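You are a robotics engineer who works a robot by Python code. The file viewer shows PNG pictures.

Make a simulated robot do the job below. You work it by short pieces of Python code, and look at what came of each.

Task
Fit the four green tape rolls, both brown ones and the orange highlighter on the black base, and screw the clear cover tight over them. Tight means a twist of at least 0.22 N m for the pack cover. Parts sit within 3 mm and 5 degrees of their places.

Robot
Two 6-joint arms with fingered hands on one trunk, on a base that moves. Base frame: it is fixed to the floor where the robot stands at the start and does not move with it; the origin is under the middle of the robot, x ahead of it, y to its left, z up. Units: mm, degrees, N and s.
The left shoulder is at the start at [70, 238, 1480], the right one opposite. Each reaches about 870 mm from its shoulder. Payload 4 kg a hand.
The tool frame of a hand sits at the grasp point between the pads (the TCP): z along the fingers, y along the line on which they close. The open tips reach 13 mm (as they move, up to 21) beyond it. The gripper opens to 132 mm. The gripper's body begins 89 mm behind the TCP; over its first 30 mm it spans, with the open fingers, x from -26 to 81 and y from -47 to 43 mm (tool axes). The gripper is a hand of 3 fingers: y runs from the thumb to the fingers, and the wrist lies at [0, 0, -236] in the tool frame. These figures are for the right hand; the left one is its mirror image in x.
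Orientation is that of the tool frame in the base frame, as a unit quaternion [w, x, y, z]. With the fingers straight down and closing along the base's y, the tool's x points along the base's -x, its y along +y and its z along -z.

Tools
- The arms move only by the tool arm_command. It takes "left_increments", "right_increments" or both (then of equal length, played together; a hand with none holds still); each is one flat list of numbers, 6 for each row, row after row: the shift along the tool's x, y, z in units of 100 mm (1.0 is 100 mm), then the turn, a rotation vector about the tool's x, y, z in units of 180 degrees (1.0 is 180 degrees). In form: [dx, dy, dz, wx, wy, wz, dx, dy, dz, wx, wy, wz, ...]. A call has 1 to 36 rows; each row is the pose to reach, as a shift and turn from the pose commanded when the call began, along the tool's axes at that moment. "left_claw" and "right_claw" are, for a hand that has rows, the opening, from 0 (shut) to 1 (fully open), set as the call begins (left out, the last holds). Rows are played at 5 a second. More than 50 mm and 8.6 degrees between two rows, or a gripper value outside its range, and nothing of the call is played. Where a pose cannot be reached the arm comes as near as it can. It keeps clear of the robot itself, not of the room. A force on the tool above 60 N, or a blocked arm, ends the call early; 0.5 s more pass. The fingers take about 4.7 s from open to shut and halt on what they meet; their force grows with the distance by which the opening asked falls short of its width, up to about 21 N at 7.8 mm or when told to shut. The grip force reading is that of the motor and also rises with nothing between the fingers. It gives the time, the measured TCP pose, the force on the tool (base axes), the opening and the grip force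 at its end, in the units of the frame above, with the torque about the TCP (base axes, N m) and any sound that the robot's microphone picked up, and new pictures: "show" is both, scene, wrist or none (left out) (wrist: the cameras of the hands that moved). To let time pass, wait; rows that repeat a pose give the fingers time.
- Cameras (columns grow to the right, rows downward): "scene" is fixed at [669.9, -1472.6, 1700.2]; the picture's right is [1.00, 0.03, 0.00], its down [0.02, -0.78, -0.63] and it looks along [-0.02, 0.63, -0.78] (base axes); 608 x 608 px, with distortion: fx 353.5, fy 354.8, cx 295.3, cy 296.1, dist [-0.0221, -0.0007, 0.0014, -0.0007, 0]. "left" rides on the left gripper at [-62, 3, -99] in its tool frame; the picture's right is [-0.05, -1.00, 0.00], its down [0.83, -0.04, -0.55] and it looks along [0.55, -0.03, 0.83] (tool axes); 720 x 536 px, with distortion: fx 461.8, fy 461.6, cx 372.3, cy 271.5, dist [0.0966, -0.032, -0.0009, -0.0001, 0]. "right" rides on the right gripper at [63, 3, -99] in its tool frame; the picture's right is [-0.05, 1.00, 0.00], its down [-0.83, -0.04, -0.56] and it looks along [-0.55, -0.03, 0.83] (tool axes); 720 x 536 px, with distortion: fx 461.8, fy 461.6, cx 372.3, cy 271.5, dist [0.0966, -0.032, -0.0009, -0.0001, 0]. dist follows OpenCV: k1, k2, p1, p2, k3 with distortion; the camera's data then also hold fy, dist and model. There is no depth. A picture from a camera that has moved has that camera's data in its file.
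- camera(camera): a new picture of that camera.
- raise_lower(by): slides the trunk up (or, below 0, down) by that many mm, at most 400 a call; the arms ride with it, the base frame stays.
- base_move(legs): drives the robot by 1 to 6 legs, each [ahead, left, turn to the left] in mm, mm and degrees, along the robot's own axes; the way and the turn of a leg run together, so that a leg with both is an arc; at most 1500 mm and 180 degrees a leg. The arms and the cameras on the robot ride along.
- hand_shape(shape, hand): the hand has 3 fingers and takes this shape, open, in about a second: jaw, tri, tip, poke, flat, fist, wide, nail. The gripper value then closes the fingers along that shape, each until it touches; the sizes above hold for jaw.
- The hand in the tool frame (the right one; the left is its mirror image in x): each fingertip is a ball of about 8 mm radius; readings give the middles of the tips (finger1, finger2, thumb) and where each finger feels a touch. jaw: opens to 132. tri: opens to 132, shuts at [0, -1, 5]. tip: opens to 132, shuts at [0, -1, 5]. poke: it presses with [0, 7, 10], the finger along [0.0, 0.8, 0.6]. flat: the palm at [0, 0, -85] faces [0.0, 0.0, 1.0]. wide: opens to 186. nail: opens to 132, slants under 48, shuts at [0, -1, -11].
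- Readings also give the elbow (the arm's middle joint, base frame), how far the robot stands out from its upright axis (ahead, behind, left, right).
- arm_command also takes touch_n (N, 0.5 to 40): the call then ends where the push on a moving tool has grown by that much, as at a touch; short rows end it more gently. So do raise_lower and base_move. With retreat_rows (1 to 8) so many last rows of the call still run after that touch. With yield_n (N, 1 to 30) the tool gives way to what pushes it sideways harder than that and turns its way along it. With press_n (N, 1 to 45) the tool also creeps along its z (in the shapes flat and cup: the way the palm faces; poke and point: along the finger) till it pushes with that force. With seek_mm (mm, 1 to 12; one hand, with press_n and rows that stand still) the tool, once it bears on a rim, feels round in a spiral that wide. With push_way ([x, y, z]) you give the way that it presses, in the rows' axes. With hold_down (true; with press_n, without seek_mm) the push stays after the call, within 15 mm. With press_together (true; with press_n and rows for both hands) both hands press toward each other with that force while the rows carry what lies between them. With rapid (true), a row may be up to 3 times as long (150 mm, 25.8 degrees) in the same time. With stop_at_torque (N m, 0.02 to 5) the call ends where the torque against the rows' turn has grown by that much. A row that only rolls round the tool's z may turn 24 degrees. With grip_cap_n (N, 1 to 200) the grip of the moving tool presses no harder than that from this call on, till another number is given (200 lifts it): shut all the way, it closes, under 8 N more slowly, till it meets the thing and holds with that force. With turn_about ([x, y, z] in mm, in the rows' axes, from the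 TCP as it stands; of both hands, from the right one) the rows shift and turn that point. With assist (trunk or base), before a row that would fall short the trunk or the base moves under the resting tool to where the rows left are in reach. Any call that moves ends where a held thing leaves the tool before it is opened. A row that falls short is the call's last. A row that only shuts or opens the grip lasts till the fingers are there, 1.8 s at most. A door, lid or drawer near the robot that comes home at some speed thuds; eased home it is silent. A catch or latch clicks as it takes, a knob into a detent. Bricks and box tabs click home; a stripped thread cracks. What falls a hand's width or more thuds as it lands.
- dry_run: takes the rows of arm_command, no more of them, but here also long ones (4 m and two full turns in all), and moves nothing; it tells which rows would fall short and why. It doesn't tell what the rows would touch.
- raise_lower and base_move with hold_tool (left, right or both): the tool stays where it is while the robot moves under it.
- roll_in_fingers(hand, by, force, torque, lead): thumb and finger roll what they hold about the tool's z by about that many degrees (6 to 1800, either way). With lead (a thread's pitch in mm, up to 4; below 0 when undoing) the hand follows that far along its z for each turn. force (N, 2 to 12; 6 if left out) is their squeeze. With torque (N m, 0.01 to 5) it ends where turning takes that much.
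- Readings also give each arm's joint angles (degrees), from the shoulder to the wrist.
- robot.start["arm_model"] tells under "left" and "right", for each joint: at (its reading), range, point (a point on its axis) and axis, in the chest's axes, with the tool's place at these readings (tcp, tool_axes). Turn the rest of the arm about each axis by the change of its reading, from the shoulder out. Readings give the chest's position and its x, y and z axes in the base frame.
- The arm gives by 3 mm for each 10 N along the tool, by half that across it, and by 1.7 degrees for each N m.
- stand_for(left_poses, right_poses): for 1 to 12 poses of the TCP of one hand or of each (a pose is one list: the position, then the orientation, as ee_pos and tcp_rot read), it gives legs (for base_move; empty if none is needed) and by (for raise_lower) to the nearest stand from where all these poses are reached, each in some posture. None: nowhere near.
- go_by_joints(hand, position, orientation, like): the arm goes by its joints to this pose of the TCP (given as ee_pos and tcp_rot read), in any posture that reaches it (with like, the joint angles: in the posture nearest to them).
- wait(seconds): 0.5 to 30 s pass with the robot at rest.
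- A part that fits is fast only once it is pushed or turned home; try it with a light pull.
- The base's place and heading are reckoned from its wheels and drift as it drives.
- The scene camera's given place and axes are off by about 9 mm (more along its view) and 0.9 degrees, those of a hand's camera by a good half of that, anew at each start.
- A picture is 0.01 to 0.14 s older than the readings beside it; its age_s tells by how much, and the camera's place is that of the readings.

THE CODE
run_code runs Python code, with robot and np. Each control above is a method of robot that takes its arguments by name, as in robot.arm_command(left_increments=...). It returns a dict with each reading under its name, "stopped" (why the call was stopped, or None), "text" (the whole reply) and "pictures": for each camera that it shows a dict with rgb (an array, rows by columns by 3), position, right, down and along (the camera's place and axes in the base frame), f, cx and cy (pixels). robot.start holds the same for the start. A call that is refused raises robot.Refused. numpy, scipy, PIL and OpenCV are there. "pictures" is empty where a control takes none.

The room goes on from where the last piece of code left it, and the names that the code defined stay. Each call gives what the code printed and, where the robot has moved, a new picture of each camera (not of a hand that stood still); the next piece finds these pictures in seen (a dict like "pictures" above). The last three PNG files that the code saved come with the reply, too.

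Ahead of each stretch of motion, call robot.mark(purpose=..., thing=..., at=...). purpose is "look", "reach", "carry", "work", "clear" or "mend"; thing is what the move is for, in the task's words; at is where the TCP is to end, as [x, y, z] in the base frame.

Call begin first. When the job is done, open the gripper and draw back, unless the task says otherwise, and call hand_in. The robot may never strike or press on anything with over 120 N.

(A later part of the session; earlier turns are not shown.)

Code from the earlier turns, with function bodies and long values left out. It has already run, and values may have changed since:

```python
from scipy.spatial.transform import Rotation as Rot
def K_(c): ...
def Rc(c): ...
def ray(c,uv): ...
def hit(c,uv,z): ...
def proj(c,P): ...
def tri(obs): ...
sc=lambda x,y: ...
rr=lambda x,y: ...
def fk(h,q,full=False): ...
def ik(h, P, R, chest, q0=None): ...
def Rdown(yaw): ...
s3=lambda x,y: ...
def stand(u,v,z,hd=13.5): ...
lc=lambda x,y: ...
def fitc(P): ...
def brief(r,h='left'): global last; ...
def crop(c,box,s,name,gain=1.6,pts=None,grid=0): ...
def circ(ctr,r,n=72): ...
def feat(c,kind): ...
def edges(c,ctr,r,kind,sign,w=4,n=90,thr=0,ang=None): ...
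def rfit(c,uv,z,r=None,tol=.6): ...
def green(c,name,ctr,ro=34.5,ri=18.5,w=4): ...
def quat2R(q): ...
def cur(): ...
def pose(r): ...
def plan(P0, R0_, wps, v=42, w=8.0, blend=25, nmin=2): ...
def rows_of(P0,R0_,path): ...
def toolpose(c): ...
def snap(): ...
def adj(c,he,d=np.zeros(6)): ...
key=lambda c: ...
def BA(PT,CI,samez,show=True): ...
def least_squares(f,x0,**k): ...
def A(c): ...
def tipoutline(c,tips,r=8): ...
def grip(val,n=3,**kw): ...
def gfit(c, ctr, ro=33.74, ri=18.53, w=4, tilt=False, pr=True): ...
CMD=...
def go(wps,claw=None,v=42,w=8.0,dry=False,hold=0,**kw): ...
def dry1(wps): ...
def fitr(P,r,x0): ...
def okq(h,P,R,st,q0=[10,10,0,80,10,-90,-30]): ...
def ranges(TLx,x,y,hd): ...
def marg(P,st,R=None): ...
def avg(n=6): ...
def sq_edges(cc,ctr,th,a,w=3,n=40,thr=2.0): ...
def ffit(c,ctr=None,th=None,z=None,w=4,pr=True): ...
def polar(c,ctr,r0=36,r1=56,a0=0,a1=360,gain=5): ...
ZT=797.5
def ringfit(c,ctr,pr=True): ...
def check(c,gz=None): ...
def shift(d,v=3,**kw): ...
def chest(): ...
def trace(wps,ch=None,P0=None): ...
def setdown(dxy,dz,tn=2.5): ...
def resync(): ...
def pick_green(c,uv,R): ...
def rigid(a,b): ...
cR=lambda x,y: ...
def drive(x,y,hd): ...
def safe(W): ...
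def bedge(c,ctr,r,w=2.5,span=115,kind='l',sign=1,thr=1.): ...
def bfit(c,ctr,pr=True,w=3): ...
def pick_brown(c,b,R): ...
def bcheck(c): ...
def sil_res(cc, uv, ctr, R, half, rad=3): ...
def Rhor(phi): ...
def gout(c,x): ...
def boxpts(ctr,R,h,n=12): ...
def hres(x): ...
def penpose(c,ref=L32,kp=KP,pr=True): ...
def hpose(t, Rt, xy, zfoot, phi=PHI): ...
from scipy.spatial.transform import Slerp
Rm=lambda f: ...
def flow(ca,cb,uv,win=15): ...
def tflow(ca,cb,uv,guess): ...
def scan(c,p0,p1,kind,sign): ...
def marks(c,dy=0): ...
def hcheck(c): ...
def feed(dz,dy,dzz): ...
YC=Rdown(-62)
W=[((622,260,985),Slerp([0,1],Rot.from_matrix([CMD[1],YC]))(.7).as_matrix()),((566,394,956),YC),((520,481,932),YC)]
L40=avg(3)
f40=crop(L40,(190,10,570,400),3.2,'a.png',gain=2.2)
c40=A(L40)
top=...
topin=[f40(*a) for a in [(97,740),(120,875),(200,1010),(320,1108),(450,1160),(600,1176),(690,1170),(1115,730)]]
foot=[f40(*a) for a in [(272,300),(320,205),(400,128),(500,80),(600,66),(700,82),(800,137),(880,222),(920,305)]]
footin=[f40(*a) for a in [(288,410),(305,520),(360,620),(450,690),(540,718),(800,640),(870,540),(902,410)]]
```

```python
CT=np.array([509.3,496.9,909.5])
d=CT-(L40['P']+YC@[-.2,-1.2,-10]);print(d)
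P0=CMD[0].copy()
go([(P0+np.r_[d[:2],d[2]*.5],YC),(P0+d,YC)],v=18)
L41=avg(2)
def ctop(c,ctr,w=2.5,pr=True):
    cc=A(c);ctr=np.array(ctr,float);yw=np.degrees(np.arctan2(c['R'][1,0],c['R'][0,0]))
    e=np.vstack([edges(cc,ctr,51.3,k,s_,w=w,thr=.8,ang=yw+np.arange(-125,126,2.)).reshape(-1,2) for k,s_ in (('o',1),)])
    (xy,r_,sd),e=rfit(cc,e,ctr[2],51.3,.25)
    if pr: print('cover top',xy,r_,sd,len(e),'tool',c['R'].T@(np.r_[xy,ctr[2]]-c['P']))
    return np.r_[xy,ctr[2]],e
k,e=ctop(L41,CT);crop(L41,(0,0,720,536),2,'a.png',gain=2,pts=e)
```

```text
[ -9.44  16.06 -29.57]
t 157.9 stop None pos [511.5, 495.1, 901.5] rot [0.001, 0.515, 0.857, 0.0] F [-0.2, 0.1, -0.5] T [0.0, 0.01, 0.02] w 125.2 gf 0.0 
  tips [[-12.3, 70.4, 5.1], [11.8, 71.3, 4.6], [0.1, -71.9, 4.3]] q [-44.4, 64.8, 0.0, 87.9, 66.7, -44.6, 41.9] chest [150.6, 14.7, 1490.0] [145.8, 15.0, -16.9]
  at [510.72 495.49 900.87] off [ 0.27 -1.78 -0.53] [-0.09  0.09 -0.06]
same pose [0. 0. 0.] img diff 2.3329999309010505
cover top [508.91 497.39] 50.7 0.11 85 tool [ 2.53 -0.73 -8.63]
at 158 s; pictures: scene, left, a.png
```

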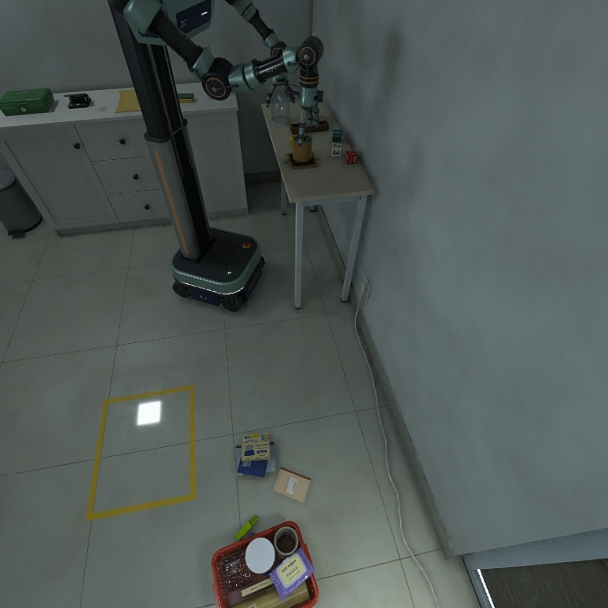

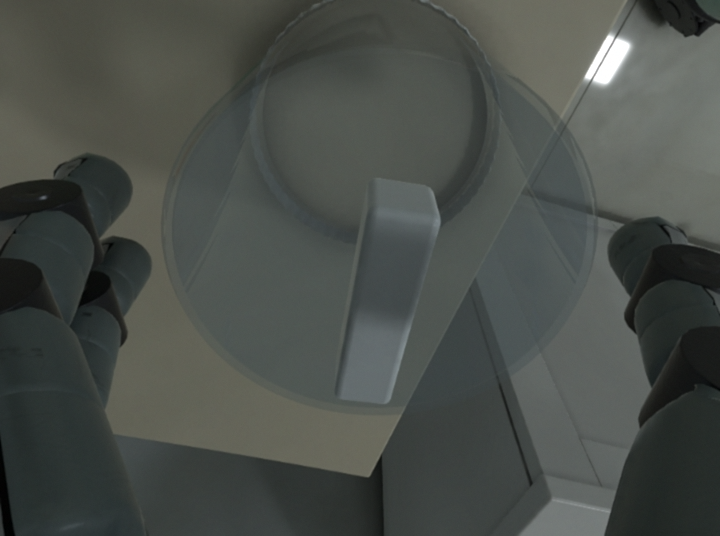

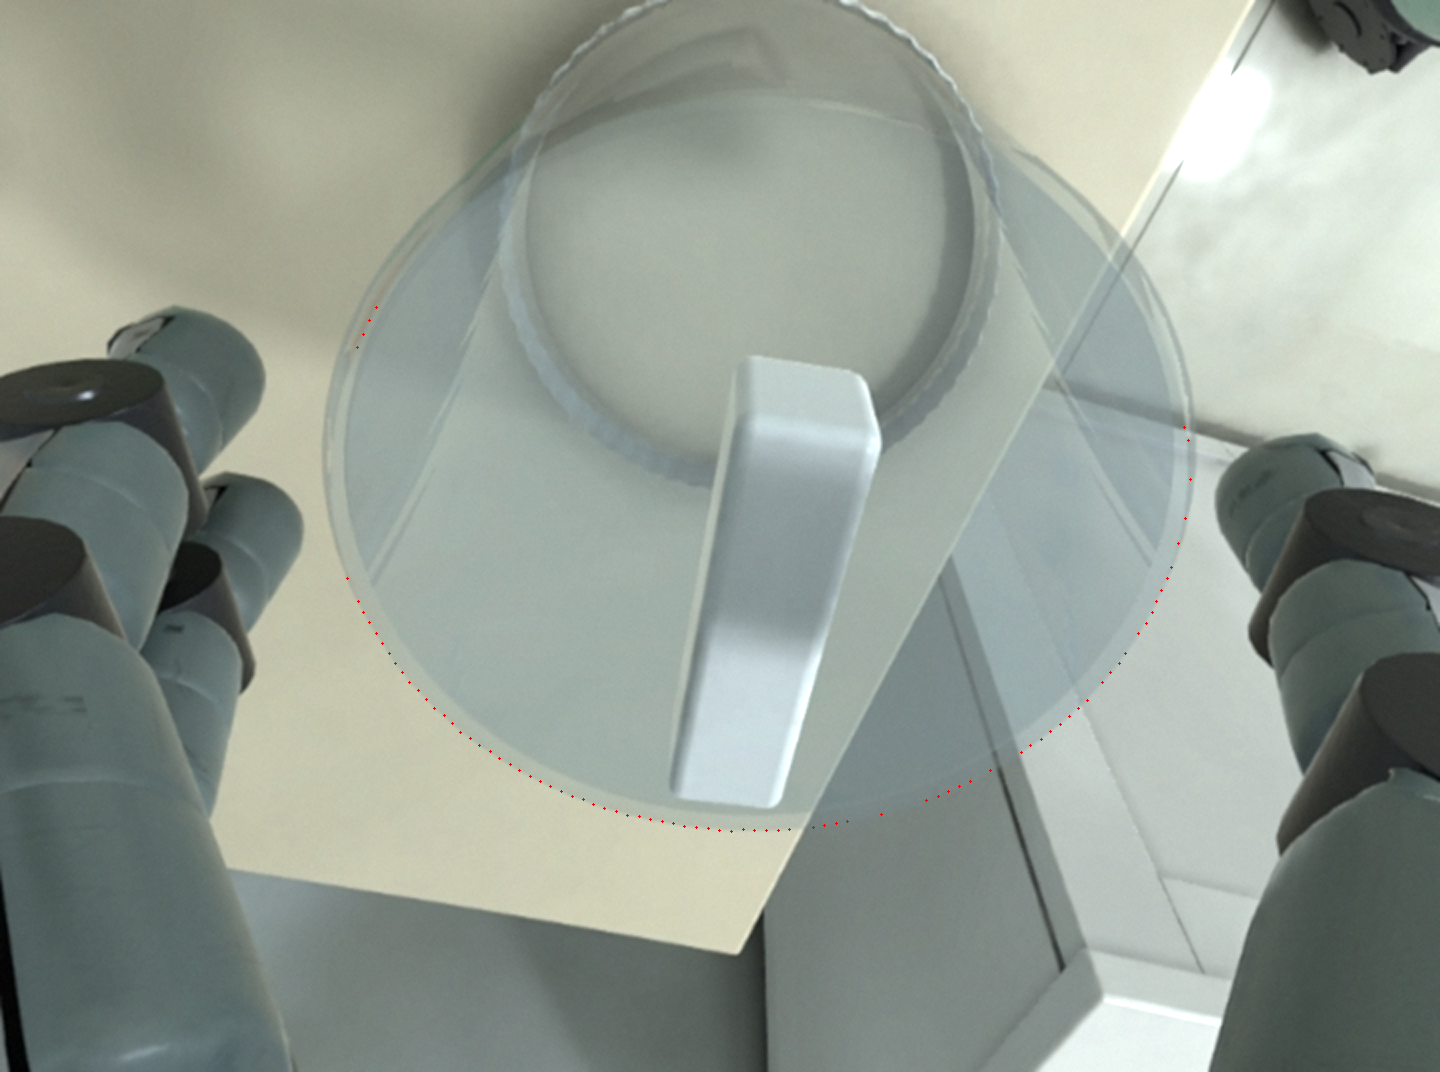

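```python
go([(CMD[0]+YC@[1.9,0,1.5],YC)],v=3,claw=0,grip_cap_n=13,hold=6)
L42=avg(3)
f42=crop(L42,(140,0,620,430),2.8,'a.png',gain=2.2)
```

```text
t 159.9 stop None pos [509.9, 497.6, 899.9] rot [0.001, 0.515, 0.857, 0.0] F [-0.7, 0.4, 0.2] T [0.01, 0.0, -0.02] w 95.1 gf 13.3 
  tips [[-11.5, 55.2, 4.8], [11.6, 54.5, 5.2], [-0.3, -59.9, 4.4]] q [-44.4, 64.6, 0.0, 87.5, 66.8, -44.5, 41.6] chest [150.6, 14.8, 1490.0] [145.8, 15.0, -16.9]
  >> ['left_mean force: [0.15, 0.01, -0.23]', 'left_touch: [[-9.8, 49.6, 5.4], [11.4, 48.5, 6.2], [-0.5, -54.2, 1.2]]']
  at [509.54 497.86 900.59] off [-0.12 -0.46  0.87] [ 0.01  0.14 -0.07]
same pose [0. 0. 0.] img diff 2.3011306315644
at 160 s; pictures: scene, left, a.png
```

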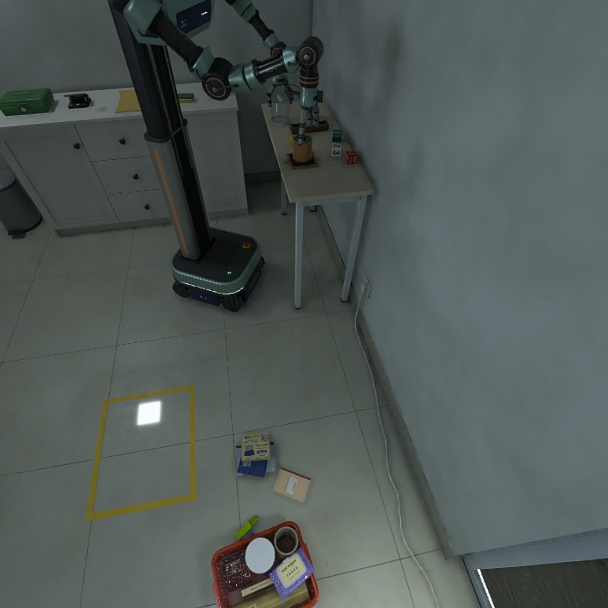

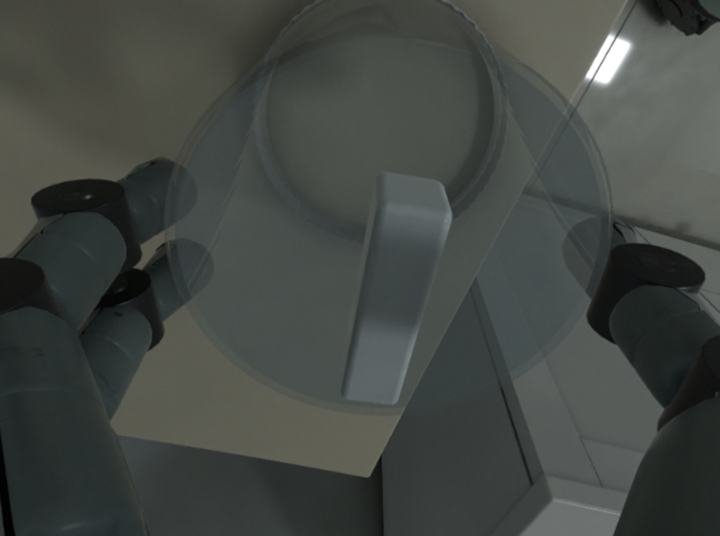

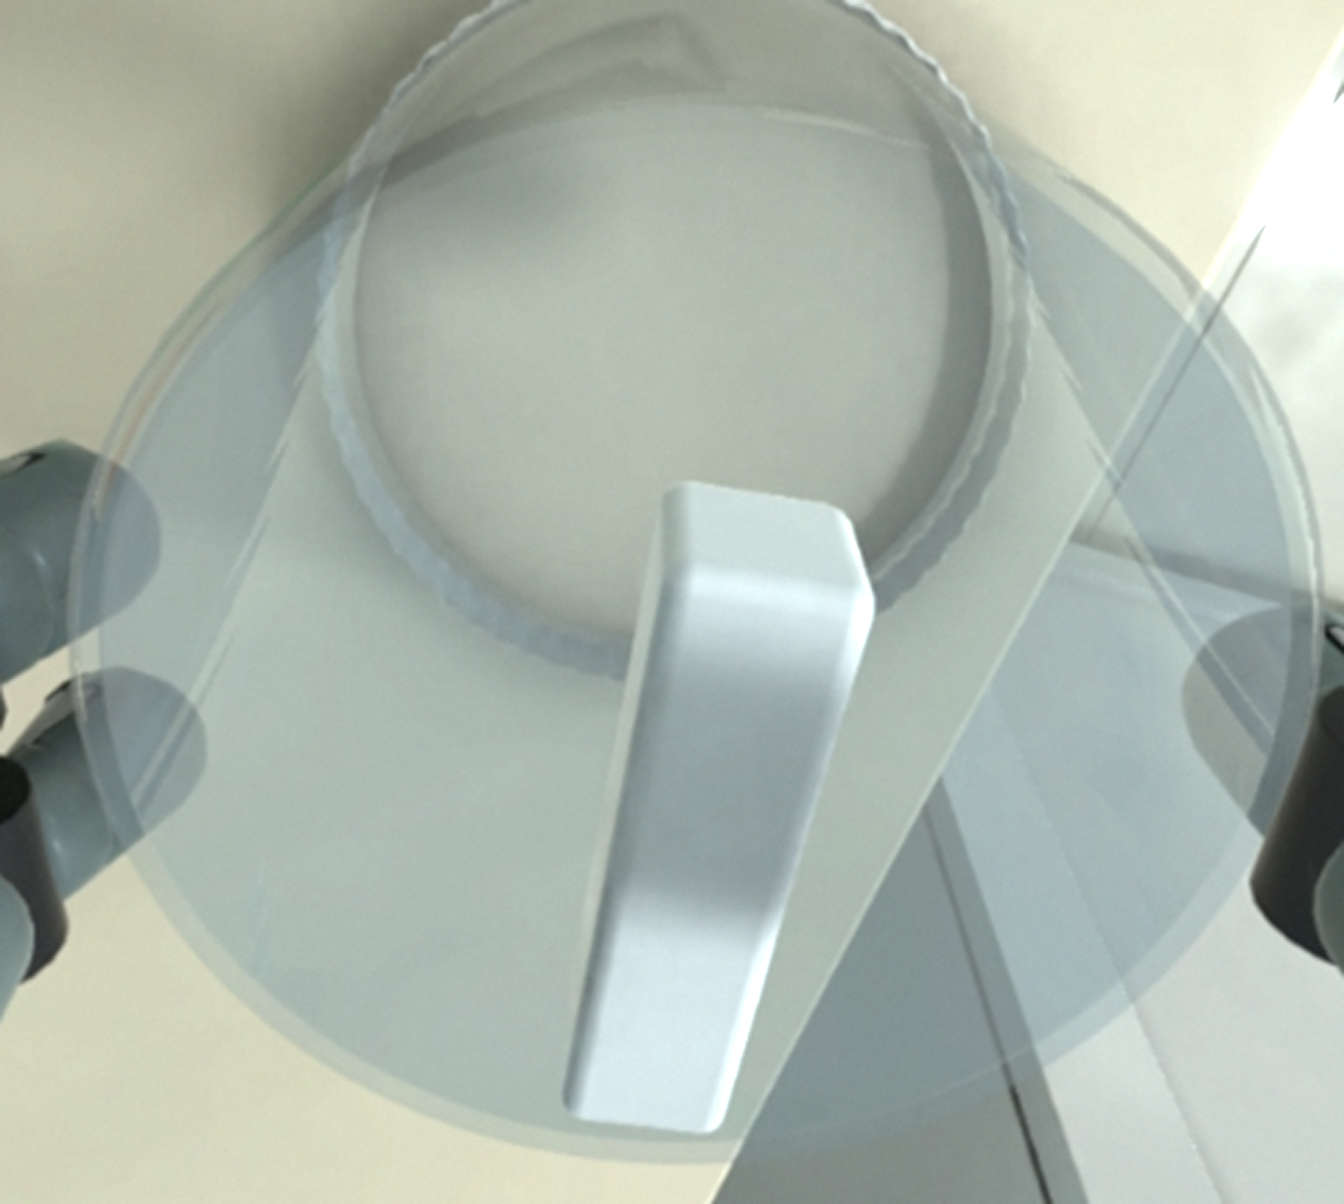

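```python
c42=A(L42)
def tl(c,P): return c['R'].T@(np.array(P)-c['P'])
top=[f42(*a) for a in [(155,350),(92,490),(68,620),(115,840),(230,995),(400,1110),(550,1152),(700,1165),(1321,580),(1290,430),(1210,290)]]
foot=[f42(*a) for a in [(345,175),(390,95),(440,38),(485,3),(870,3),(930,55),(985,125),(1020,230)]]
footin=[f42(*a) for a in [(353,310),(375,430),(440,540),(540,612),(620,636),(890,570),(960,460),(992,320)]]
for z in (909.5,911): xy,r_,sd=fitc(hit(c42,top,z));print(tl(L42,np.r_[xy,z]),r_,sd)
for z in (797.5,799):
    for pts in (foot,footin): xy,r_,sd=fitc(hit(c42,pts,z));print(tl(L42,np.r_[xy,z]),r_,sd)
ct=np.array([0.,-2.3,0]);YS=Rdown(55)
BC=np.array([638.4,89.9]);T=BC-(YS@ct)[:2]
W=[((514,498,928),YC),((585,503,978),Rdown(-48)),((640,330,1030),Rdown(0)),((T[0],T[1],1030),YS)]
trace(W+[((T[0],T[1],912),YS)]);_=go(W+[((T[0],T[1],912),YS)],dry=True)
```

```text
[ 0.78 -2.63 -8.9 ] 52.4 0.28
[ -0.24  -2.51 -10.41] 51.6 0.28
[  0.63  -2.62 103.1 ] 55.0 0.13
[ -0.13  -3.04 103.1 ] 49.8 0.78
[  0.16  -2.56 101.6 ] 54.6 0.13
[ -0.59  -2.98 101.6 ] 49.4 0.78
[512. 498. 910.] [-45.  67.   0.  88.  68. -44.  42.] 0.0
[527. 499. 932.] [-49.  74.   0.  90.  74. -41.  48.] 0.0
[556. 501. 958.] [-50.  82.   0.  90.  82. -40.  53.] 0.0
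[581. 493. 976.] [-45.  82.   0.  90.  82. -45.  61.] 0.0
[595. 471. 988.] [-39.  79.   0.  93.  77. -51.  71.] 0.0
[604. 443. 996.] [-33.  74.   0.  96.  71. -59.  83.] 0.0
[ 613.  415. 1005.] [-26.  69.   0.  99.  65. -67.  92.] 0.0
[ 622.  387. 1013.] [-20.  63.   0. 102.  60. -76. 102.] 0.0
[ 631.  359. 1021.] [-14.  56.   0. 103.  54. -83. 110.] 0.0
[ 637.  329. 1028.] [ -9.  49.   0. 105.  49. -91. 118.] 0.0
[ 639.  297. 1030.] [ -5.  42.   0. 106.  42. -97. 125.] 0.0
[ 639.  263. 1030.] [  -3.   34.    0.  108.   35. -102.  132.] 0.0
[ 639.  229. 1030.] [   0.   26.    0.  108.   27. -106.  138.] 0.0
[ 638.  195. 1030.] [   2.   18.    0.  108.   19. -110.  143.] 0.0
[ 638.  162. 1030.] [   4.   10.    0.  107.   11. -111.  149.] 0.0
[ 637.  128. 1030.] [   6.    3.    0.  106.    3. -112.  154.] 0.0
[ 637.  102. 1021.] [   7.   -3.    0.  103.   -3. -110.  159.] 0.0
[637.  91. 992.] [   6.   -4.    0.   99.   -5. -105.  161.] 0.0
[637.  91. 952.] [  5.  -4.   0.  92.  -4. -98. 162.] 0.0
[637.  91. 922.] [  5.  -4.   0.  87.  -4. -92. 162.] 0.0
[637.  91. 912.] [  6.  -4.   0.  85.  -4. -90. 162.] 0.0
21 rows: every row is in reach
left fingertips at the last pose, as now bent (base frame): [[599.0, 132.0, 907.0], [586.0, 112.0, 907.0], [687.0, 57.0, 908.0]]
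at 160 s; pictures: scene
```

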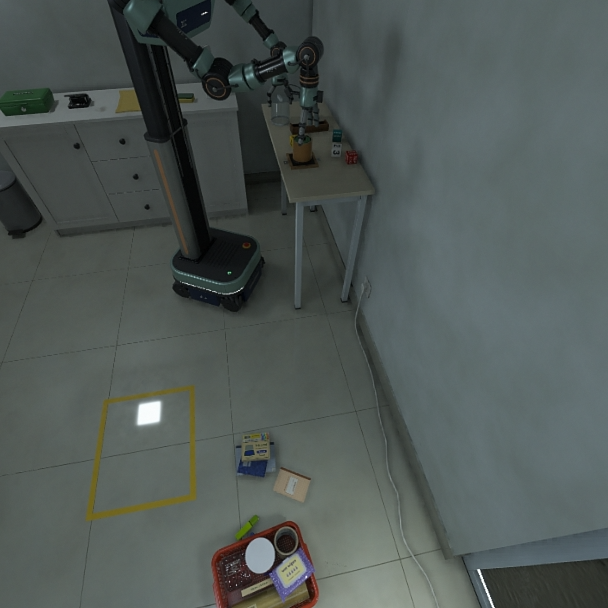

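```python
ct=np.array([-.1,-2.6,0]);T=BC-(YS@ct)[:2]
robot.mark(purpose='carry',thing='clear cover',at=[float(T[0]),float(T[1]),916])
W=[((514,498,928),YC),((585,503,978),Rdown(-48)),((640,330,1030),Rdown(0)),((T[0],T[1],1030),YS),((T[0],T[1],1013),YS)]
if safe(W): go(W)
L43=avg(4);c=L43
f43=crop(c,(140,0,620,430),2.8,'a.png',gain=2.4)
```

```text
t 164.8 stop None pos [638.2, 90.5, 1013.3] rot [-0.001, -0.461, 0.887, 0.0] F [-0.3, -0.4, -1.2] T [0.0, -0.02, 0.01] w 94.4 gf 13.0 
  tips [[-11.5, 55.2, 4.8], [11.6, 54.5, 5.2], [-0.3, -59.9, 4.4]] q [6.6, -4.6, 0.0, 102.6, -4.9, -109.1, 160.5] chest [151.6, 12.3, 1489.3] [145.8, 15.0, -16.9]
  >> ['left_touch: [[-10.1, 48.2, 5.0], [11.5, 47.6, 5.3], [-0.2, -54.4, 1.4]]']
  at [ 635.68   91.75 1011.63] off [-0.53  0.44 -1.37] [-0.06  0.12 -0.22]
same pose [0. 0. 0.] img diff 3.197088343007186
at 165 s; pictures: scene, left, a.png
```

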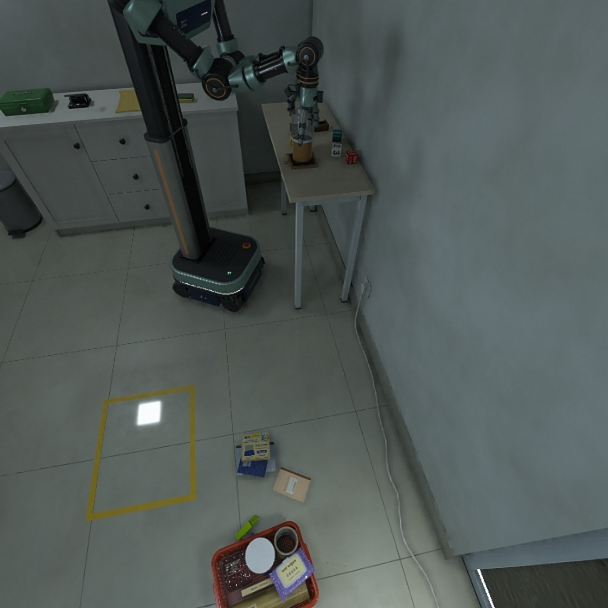

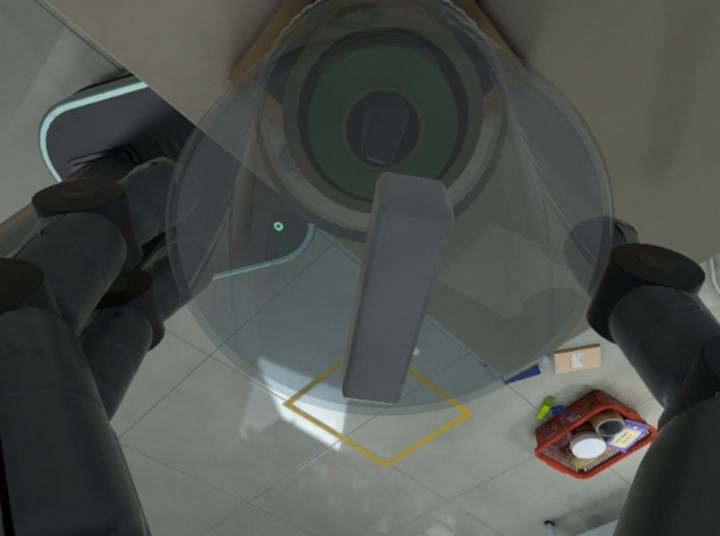

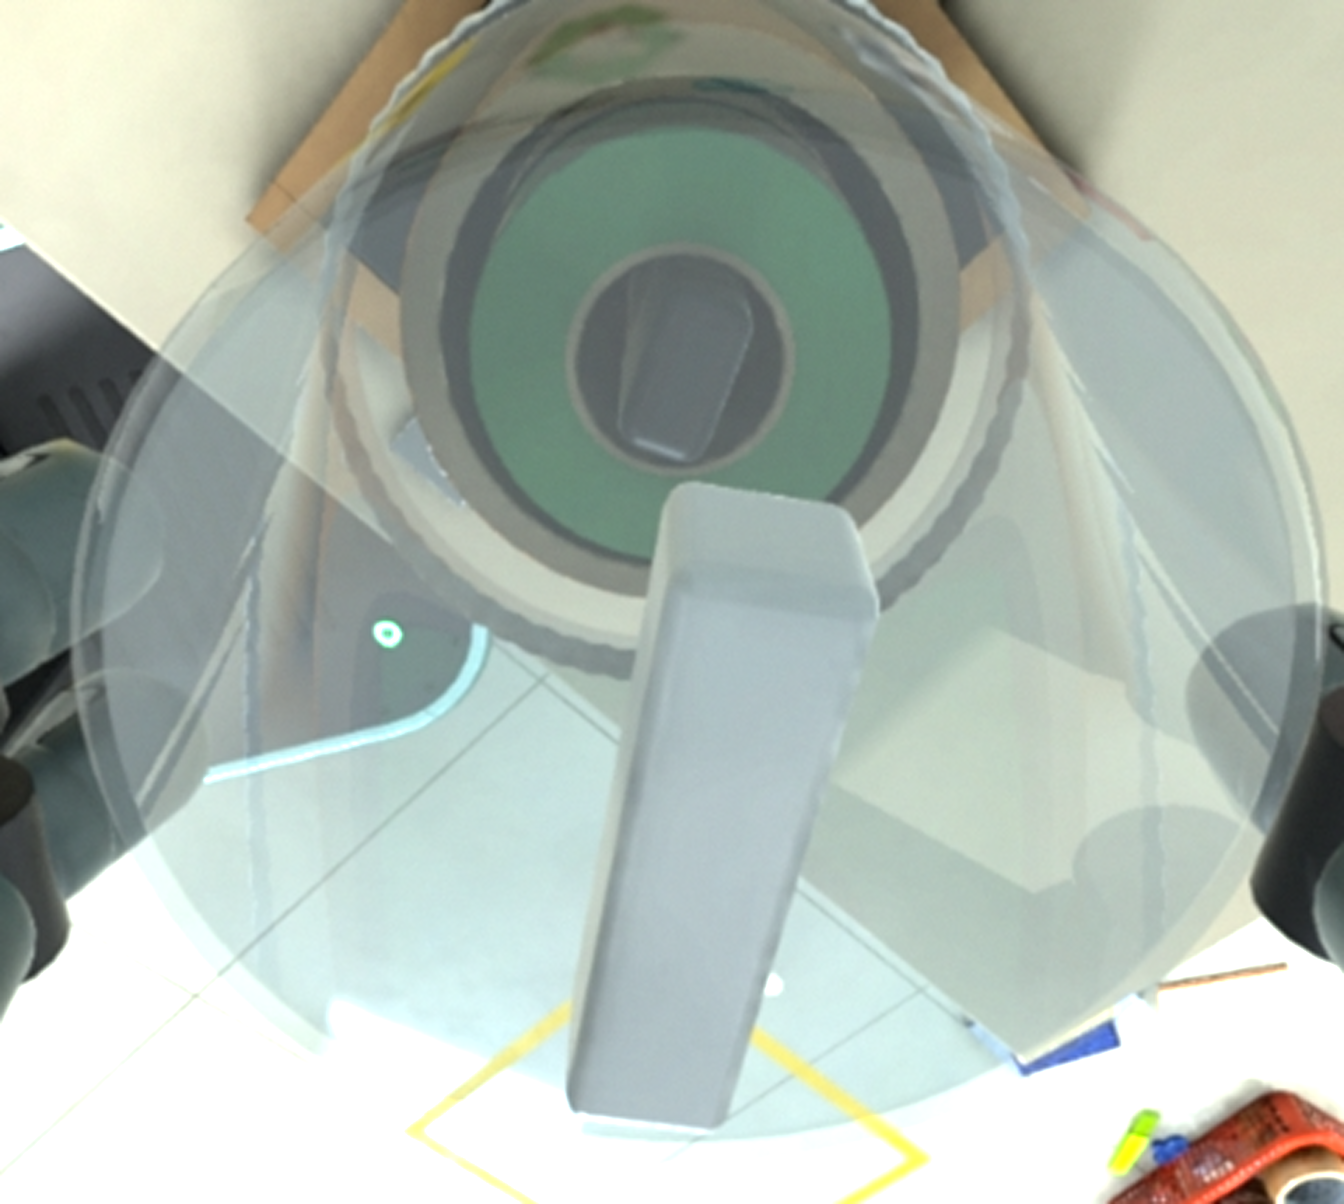

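```python
c43=A(L43);g=gfit(L43,[638.3,88.7,906],w=3);b=bfit(L43,[639.5,90.8,905.5],w=2.5);print('brown-green',b-g)
foot=[f43(*a) for a in [(340,185),(388,95),(437,38),(484,3),(878,3),(935,55),(987,125),(1020,225)]]
zf=(L43['P']+L43['R']@[0,-2.6,101])[2]
xy,r_,sd=fitc(hit(c43,foot,zf));print('foot',tl(L43,np.r_[xy,zf]),r_,sd,tl(L43,np.r_[fitr(hit(c43,foot,zf),54.4,xy),zf]))
far42=[f42(*a) for a in [(335,440),(400,555),(490,630),(610,677),(890,605),(965,530),(1020,400)]];far43=[f43(*a) for a in [(340,445),(400,550),(490,628),(610,676),(893,603),(968,525),(1020,400)]]
for c_,pts in ((L42,far42),(L43,far43)):
    z=(c_['P']+c_['R']@[0,-2.6,90])[2];xy,r_,sd=fitc(hit(A(c_),pts,z));print(tl(c_,np.r_[fitr(hit(A(c_),pts,z),54.2,xy),z]),r_)
CF=np.array([0,-2.7,101.]);print('foot - ring centre',L43['P']+L43['R']@CF-(g+[.65,1.1,0]))
print('highlighter top',hit(c43,[f43(618,430),f43(700,465),f43(755,312),f43(668,282)],917).mean(0)-g)
```

```text
green [637.89  88.66 904.37] tool [  1.03  -3.69 107.25] n [31, 17] rms 0.08 | free [637.86  88.68 904.37] [-0.42  0.83] 0.07
brown [639.21  90.96 905.22] tool [ -1.61  -3.45 106.4 ] 117 0.09 | free [639.22  90.96 905.21] [ 0.08 -0.01] 0.09
brown-green [1.32 2.3  0.85]
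foot [ -0.45  -2.64 101.  ] 54.4 0.16 [ -0.44  -2.64 101.  ]
[-5.18 -1.94 89.99] 52.2
[-5.49 -2.1  89.99] 51.9
foot - ring centre [-0.86  0.32  6.25]
highlighter top [ 1.79  1.76 12.63]
at 165 s; pictures: none, as the robot has not moved
```

```python
P0=CMD[0].copy();R=YS
go([(P0+[.6,-.4,-4],R),(P0+[.6,-.2,-86],R)],v=5,touch_n=3)
L44=avg(4);c=L44
CF=np.array([-.2,-2.7,101.])
def ccheck(c,zt):
    b=bfit(c,c['P']+c['R']@[-1.2,-2.8,zt],w=2.5);k=b+[-.55,-1.05,0];o=c['P']+c['R']@CF-k;print('foot - ring centre',o[:2],'above plate',o[2]+95.0,'tool',tl(c,k))
    return o
o=ccheck(c,20.4)
f44=crop(c,(140,0,620,430),2.8,'a.png',gain=2.4)
```

```text
t 169.3 stop None pos [637.6, 92.3, 926.2] rot [-0.001, -0.461, 0.887, 0.001] F [-0.4, 0.3, -0.9] T [0.0, 0.0, 0.03] w 94.1 gf 13.0 
  tips [[-11.5, 55.2, 4.8], [11.6, 54.5, 5.2], [-0.1, -58.3, 4.0]] q [5.1, -3.4, 0.0, 88.6, -3.5, -93.8, 161.6] chest [151.4, 12.3, 1489.3] [145.8, 15.0, -16.9]
  >> ['left_touch: [[-9.7, 49.5, 4.8], [11.7, 48.6, 5.1], [-0.2, -52.8, 1.7]]']
  at [637.53  92.67 927.2 ] off [0.9  1.4  0.68] [-0.02  0.15 -0.12]
same pose [0. 0. 0.] img diff 2.6894537728026533
brown [640.29  90.43 906.73] tool [ 0.2  -3.59 20.46] 114 0.07 | free [640.31  90.4  906.7 ] [0.33 0.1 ] 0.06
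foot - ring centre [-0.15  1.86] above plate 14.463446203075591 tool [ 1.38 -3.74 20.46]
at 169 s; pictures: scene, left, a.png
```

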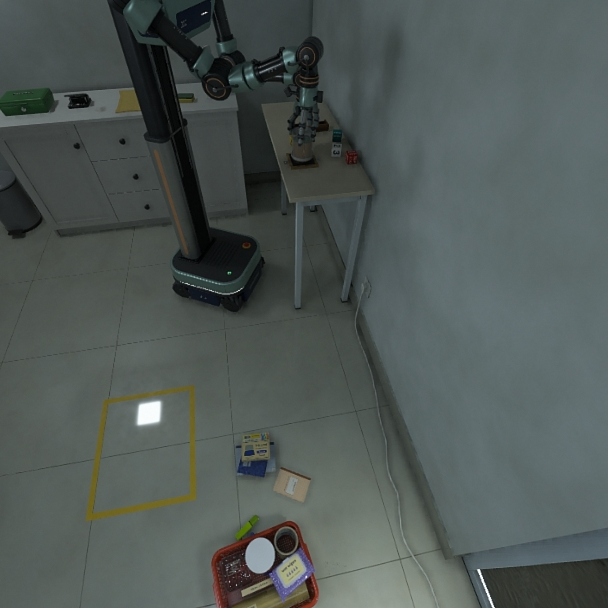

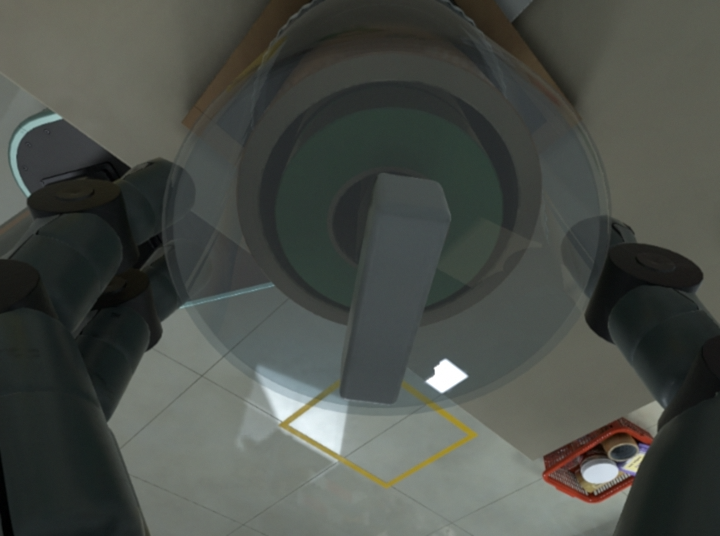

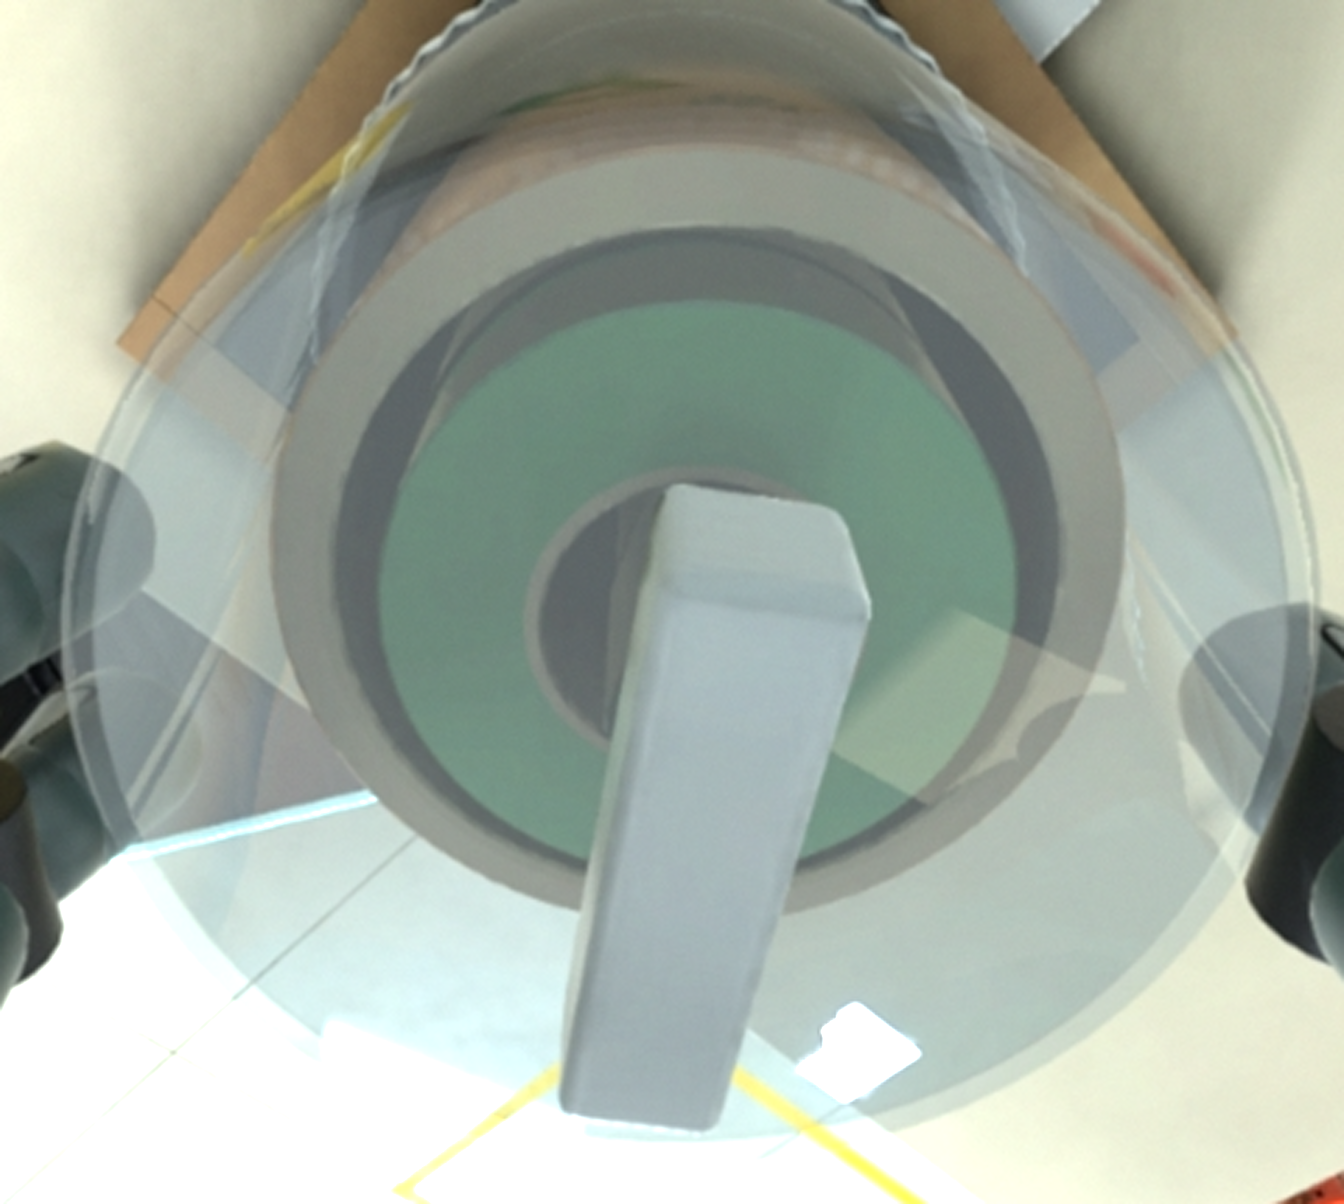

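```python
c44=A(L44)
foot=[f44(*a) for a in [(332,190),(378,95),(428,38),(475,3),(872,3),(928,55),(980,125),(1015,225)]]
zf=(L44['P']+L44['R']@CF)[2];xy,r_,sd=fitc(hit(c44,foot,zf));fx=fitr(hit(c44,foot,zf),54.4,xy);print('foot',tl(L44,np.r_[fx,zf]),r_,sd)
zp=906.7-95.0
cn=hit(c44,[f44(215,343),f44(1140,335)],zp);print(np.linalg.norm(cn[0]-cn[1])/2**.5,cn.mean(0),'foot-ring',fx-cn.mean(0)[:2]-[.45,-.1])
cn=hit(c44,[f44(117,343),f44(1238,338)],zp);print(cn.mean(0))
g=gfit(L44,[639,88.3,907],w=2)
```

```text
foot [ -0.53  -1.63 101.  ] 54.5 0.12
107.25055400063899 [639.87  90.8  811.7 ] foot-ring [-1.42  1.43]
[639.58  90.34 811.7 ]
green [639.14  88.3  906.65] tool [ 2.61 -3.87 20.55] n [14, 0] rms 0.07 | free [639.11  88.66 907.06] [-0.54  0.13] 0.07
at 169 s; pictures: none, as the robot has not moved
```

```python
CF=np.array([-.4,-1.8,101.])
P0=CMD[0].copy();R=CMD[1].copy()
go([(P0+[.9,-1.6,-.3],R),(P0+[.9,-1.6,-16],R)],v=2,touch_n=3)
L45=avg(3);c=L45;o=ccheck(c,c['P'][2]-906.5)
f45=crop(c,(140,0,620,430),2.8,'a.png',gain=2.4)
```

```text
t 171.4 stop stopped in row 8 (left hand): the force on the tool changed by as much as was asked; the commanded pose now lies on the row's line, as far along as the tool got pos [636.8, 89.4, 920.2] rot [-0.001, -0.461, 0.887, 0.0] F [-0.7, -0.4, -1.0] T [-0.04, -0.03, 0.03] w 94.1 gf 13.1 
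  tips [[-12.5, 56.0, 5.2], [11.5, 55.1, 5.3], [-0.1, -58.3, 4.0]] q [5.3, -3.7, 0.0, 86.9, -3.7, -92.2, 161.8] chest [151.1, 12.2, 1489.3] [145.8, 15.0, -16.9]
  >> ["stopped in row 8 (left hand): the force on the tool changed by as much as was asked; the commanded pose now lies on the row's line, as far along as the tool got", 'left_touch: [[-9.8, 51.0, 5.3], [11.8, 48.9, 5.3], [0.3, -52.9, 0.8]]']
  at [638.49  89.42 919.2 ] off [ 0.65 -0.73  8.44] [-0.05  0.04 -0.11]
same pose [0. 0. 0.] img diff 1.6501494264787175
brown [641.28  90.36 906.71] tool [-2.4  -1.75 12.49] 107 0.08 | free [641.32  90.32 906.67] [0.46 0.11] 0.07
foot - ring centre [-0.7 -0.7] above plate 6.49341427473621 tool [-1.22 -1.9  12.49]
at 171 s; pictures: scene, left, a.png
```

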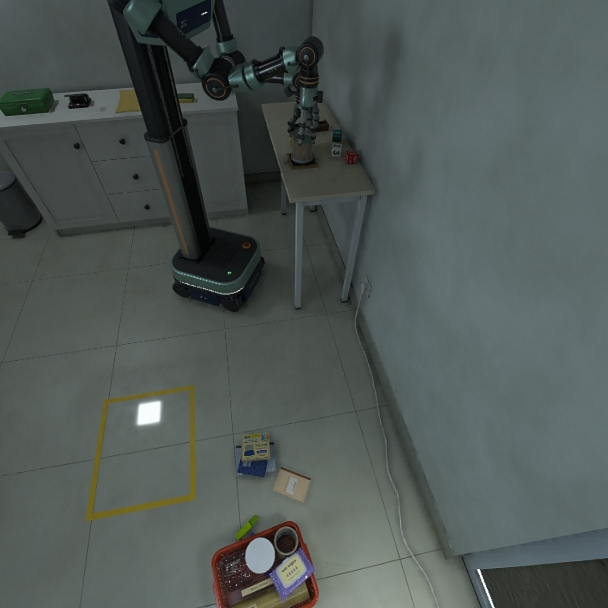

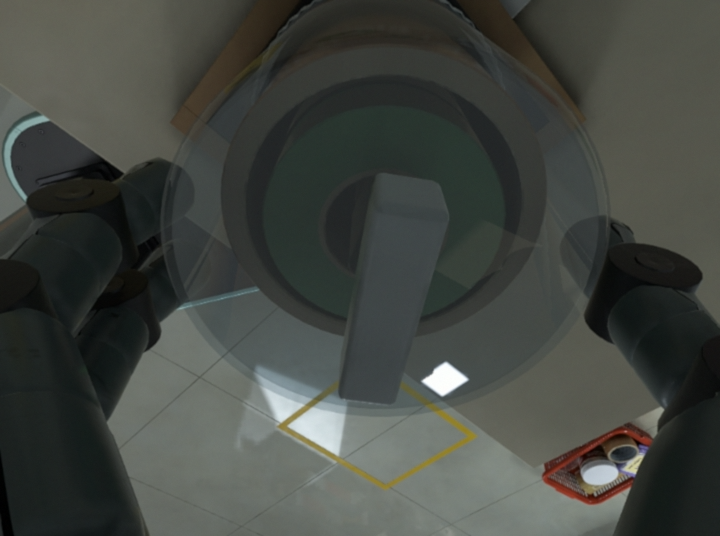

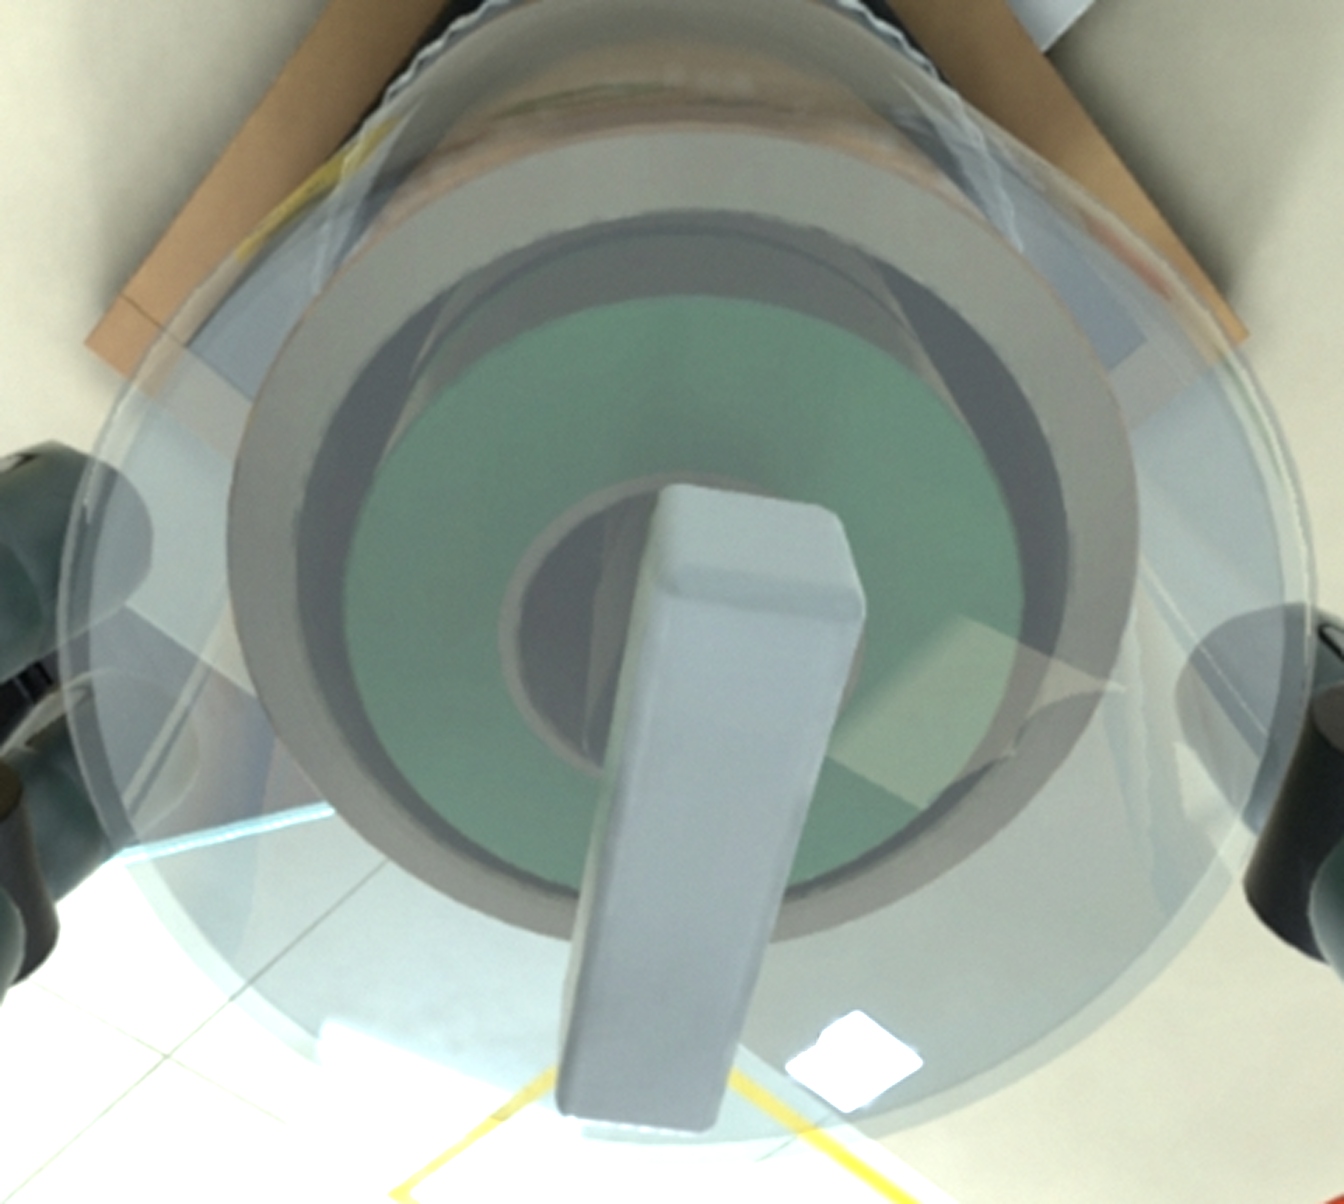

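```python
robot.mark(purpose='work',thing='clear cover',at=[639,89,914])
AXT=[-.1,-1.6,0.]
def yaw_of(c): return np.degrees(np.arctan2(-c['R'][1,0],-c['R'][0,0]))
def screw(total,step,tq,press=3,sh=(0,0),hold=0):
    n=int(np.ceil(total/step));rows=[]
    for i in list(range(1,n+1))+[n]*hold: rows+=[sh[0]/100*min(1,i/3),sh[1]/100*min(1,i/3),0.,0.,0.,total*i/n/180]
    kw=dict(turn_about=AXT)
    if tq: kw['stop_at_torque']=tq
    if press: kw['press_n']=press
    r=robot.arm_command(left_increments=rows,**kw);brief(r)
    print('  >>',[l for l in r['text'].split('\n') if not l.startswith(('right_','clock','chest','trunk','robot x','stands')) and (not l.startswith('left_') or 'touch' in l or 'mean' in l)])
    resync();c=avg(2);print('yaw',yaw_of(c).round(1),c['P'])
    try: ccheck(c,c['P'][2]-906.5)
    except Exception as e: print('no fit')
    return c
c=screw(136,8.5,.15,sh=(-.5,0))
```

```text
t 175.2 stop None pos [640.9, 90.5, 917.1] rot [-0.002, 0.65, 0.76, 0.002] F [-2.2, 3.2, 2.6] T [0.03, 0.0, 0.03] w 94.0 gf 12.5 
  tips [[-11.7, 55.1, 4.6], [11.5, 55.1, 5.3], [-0.1, -58.3, 4.0]] q [6.0, -3.4, 0.0, 85.8, -3.7, -91.8, 25.7] chest [148.8, 12.0, 1490.7] [145.8, 15.0, -16.9]
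  >> ['left_touch: [[-10.4, 50.1, 4.2], [11.7, 48.4, 4.9], [-0.1, -53.0, 1.7]]', "left joints allow a turn about the tool's z of: [190.0, -140.0]"]
same pose [0. 0. 0.] img diff 1.4264156647318962
yaw -81.2 [639.98  92.11 917.01]
brown [638.9   90.48 906.13] tool [-1.52 -1.3  10.87] 97 0.1 | free [638.85  90.55 906.06] [-0.15 -1.23] 0.08
foot - ring centre [-0.27  2.65] above plate 4.883918253143975 tool [-2.47 -2.01 10.87]
at 175 s; pictures: scene, left
```

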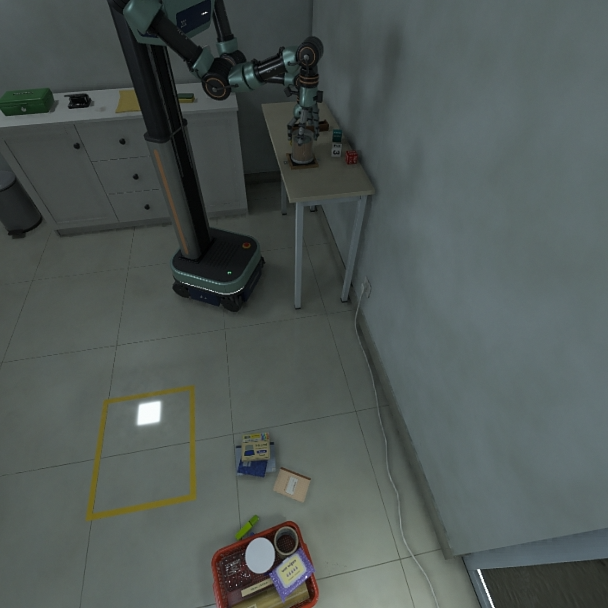

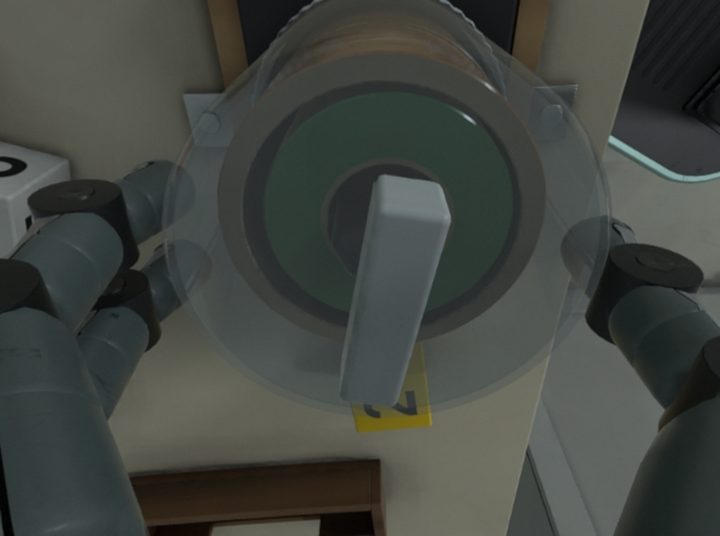

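```python
L46=c
r=robot.wait(seconds=.5);brief(r);print([l for l in r['text'].split('\n') if 'left' in l and ('mean' in l or 'touch' in l)])
f46=crop(L46,(140,0,620,430),2.8,'a.png',gain=2.4,pts=np.vstack([proj(A(L46),circ(L46['P']+L46['R']@[-.3,-1.7,-10.6],51.4)),proj(A(L46),circ(L46['P']+L46['R']@CF,54.4))]))
```

```text
t 175.7 stop None pos [640.9, 90.5, 917.1] rot [-0.002, 0.65, 0.76, 0.002] F [-2.0, 3.4, 2.7] T [-0.01, -0.04, 0.05] w 94.0 gf 12.9 
  tips [[-11.7, 55.1, 4.6], [11.5, 55.1, 5.3], [-0.1, -58.3, 4.0]] q [6.0, -3.4, 0.0, 85.7, -3.7, -91.8, 25.7] chest [148.7, 12.1, 1490.6] [145.8, 15.0, -16.9]
['left_mean force: [-1.62, 3.36, 2.13]', 'left_touch: [[-10.4, 50.2, 4.7], [11.1, 49.7, 4.8], [0.6, -53.3, 2.0]]']
at 176 s; pictures: scene, a.png
```

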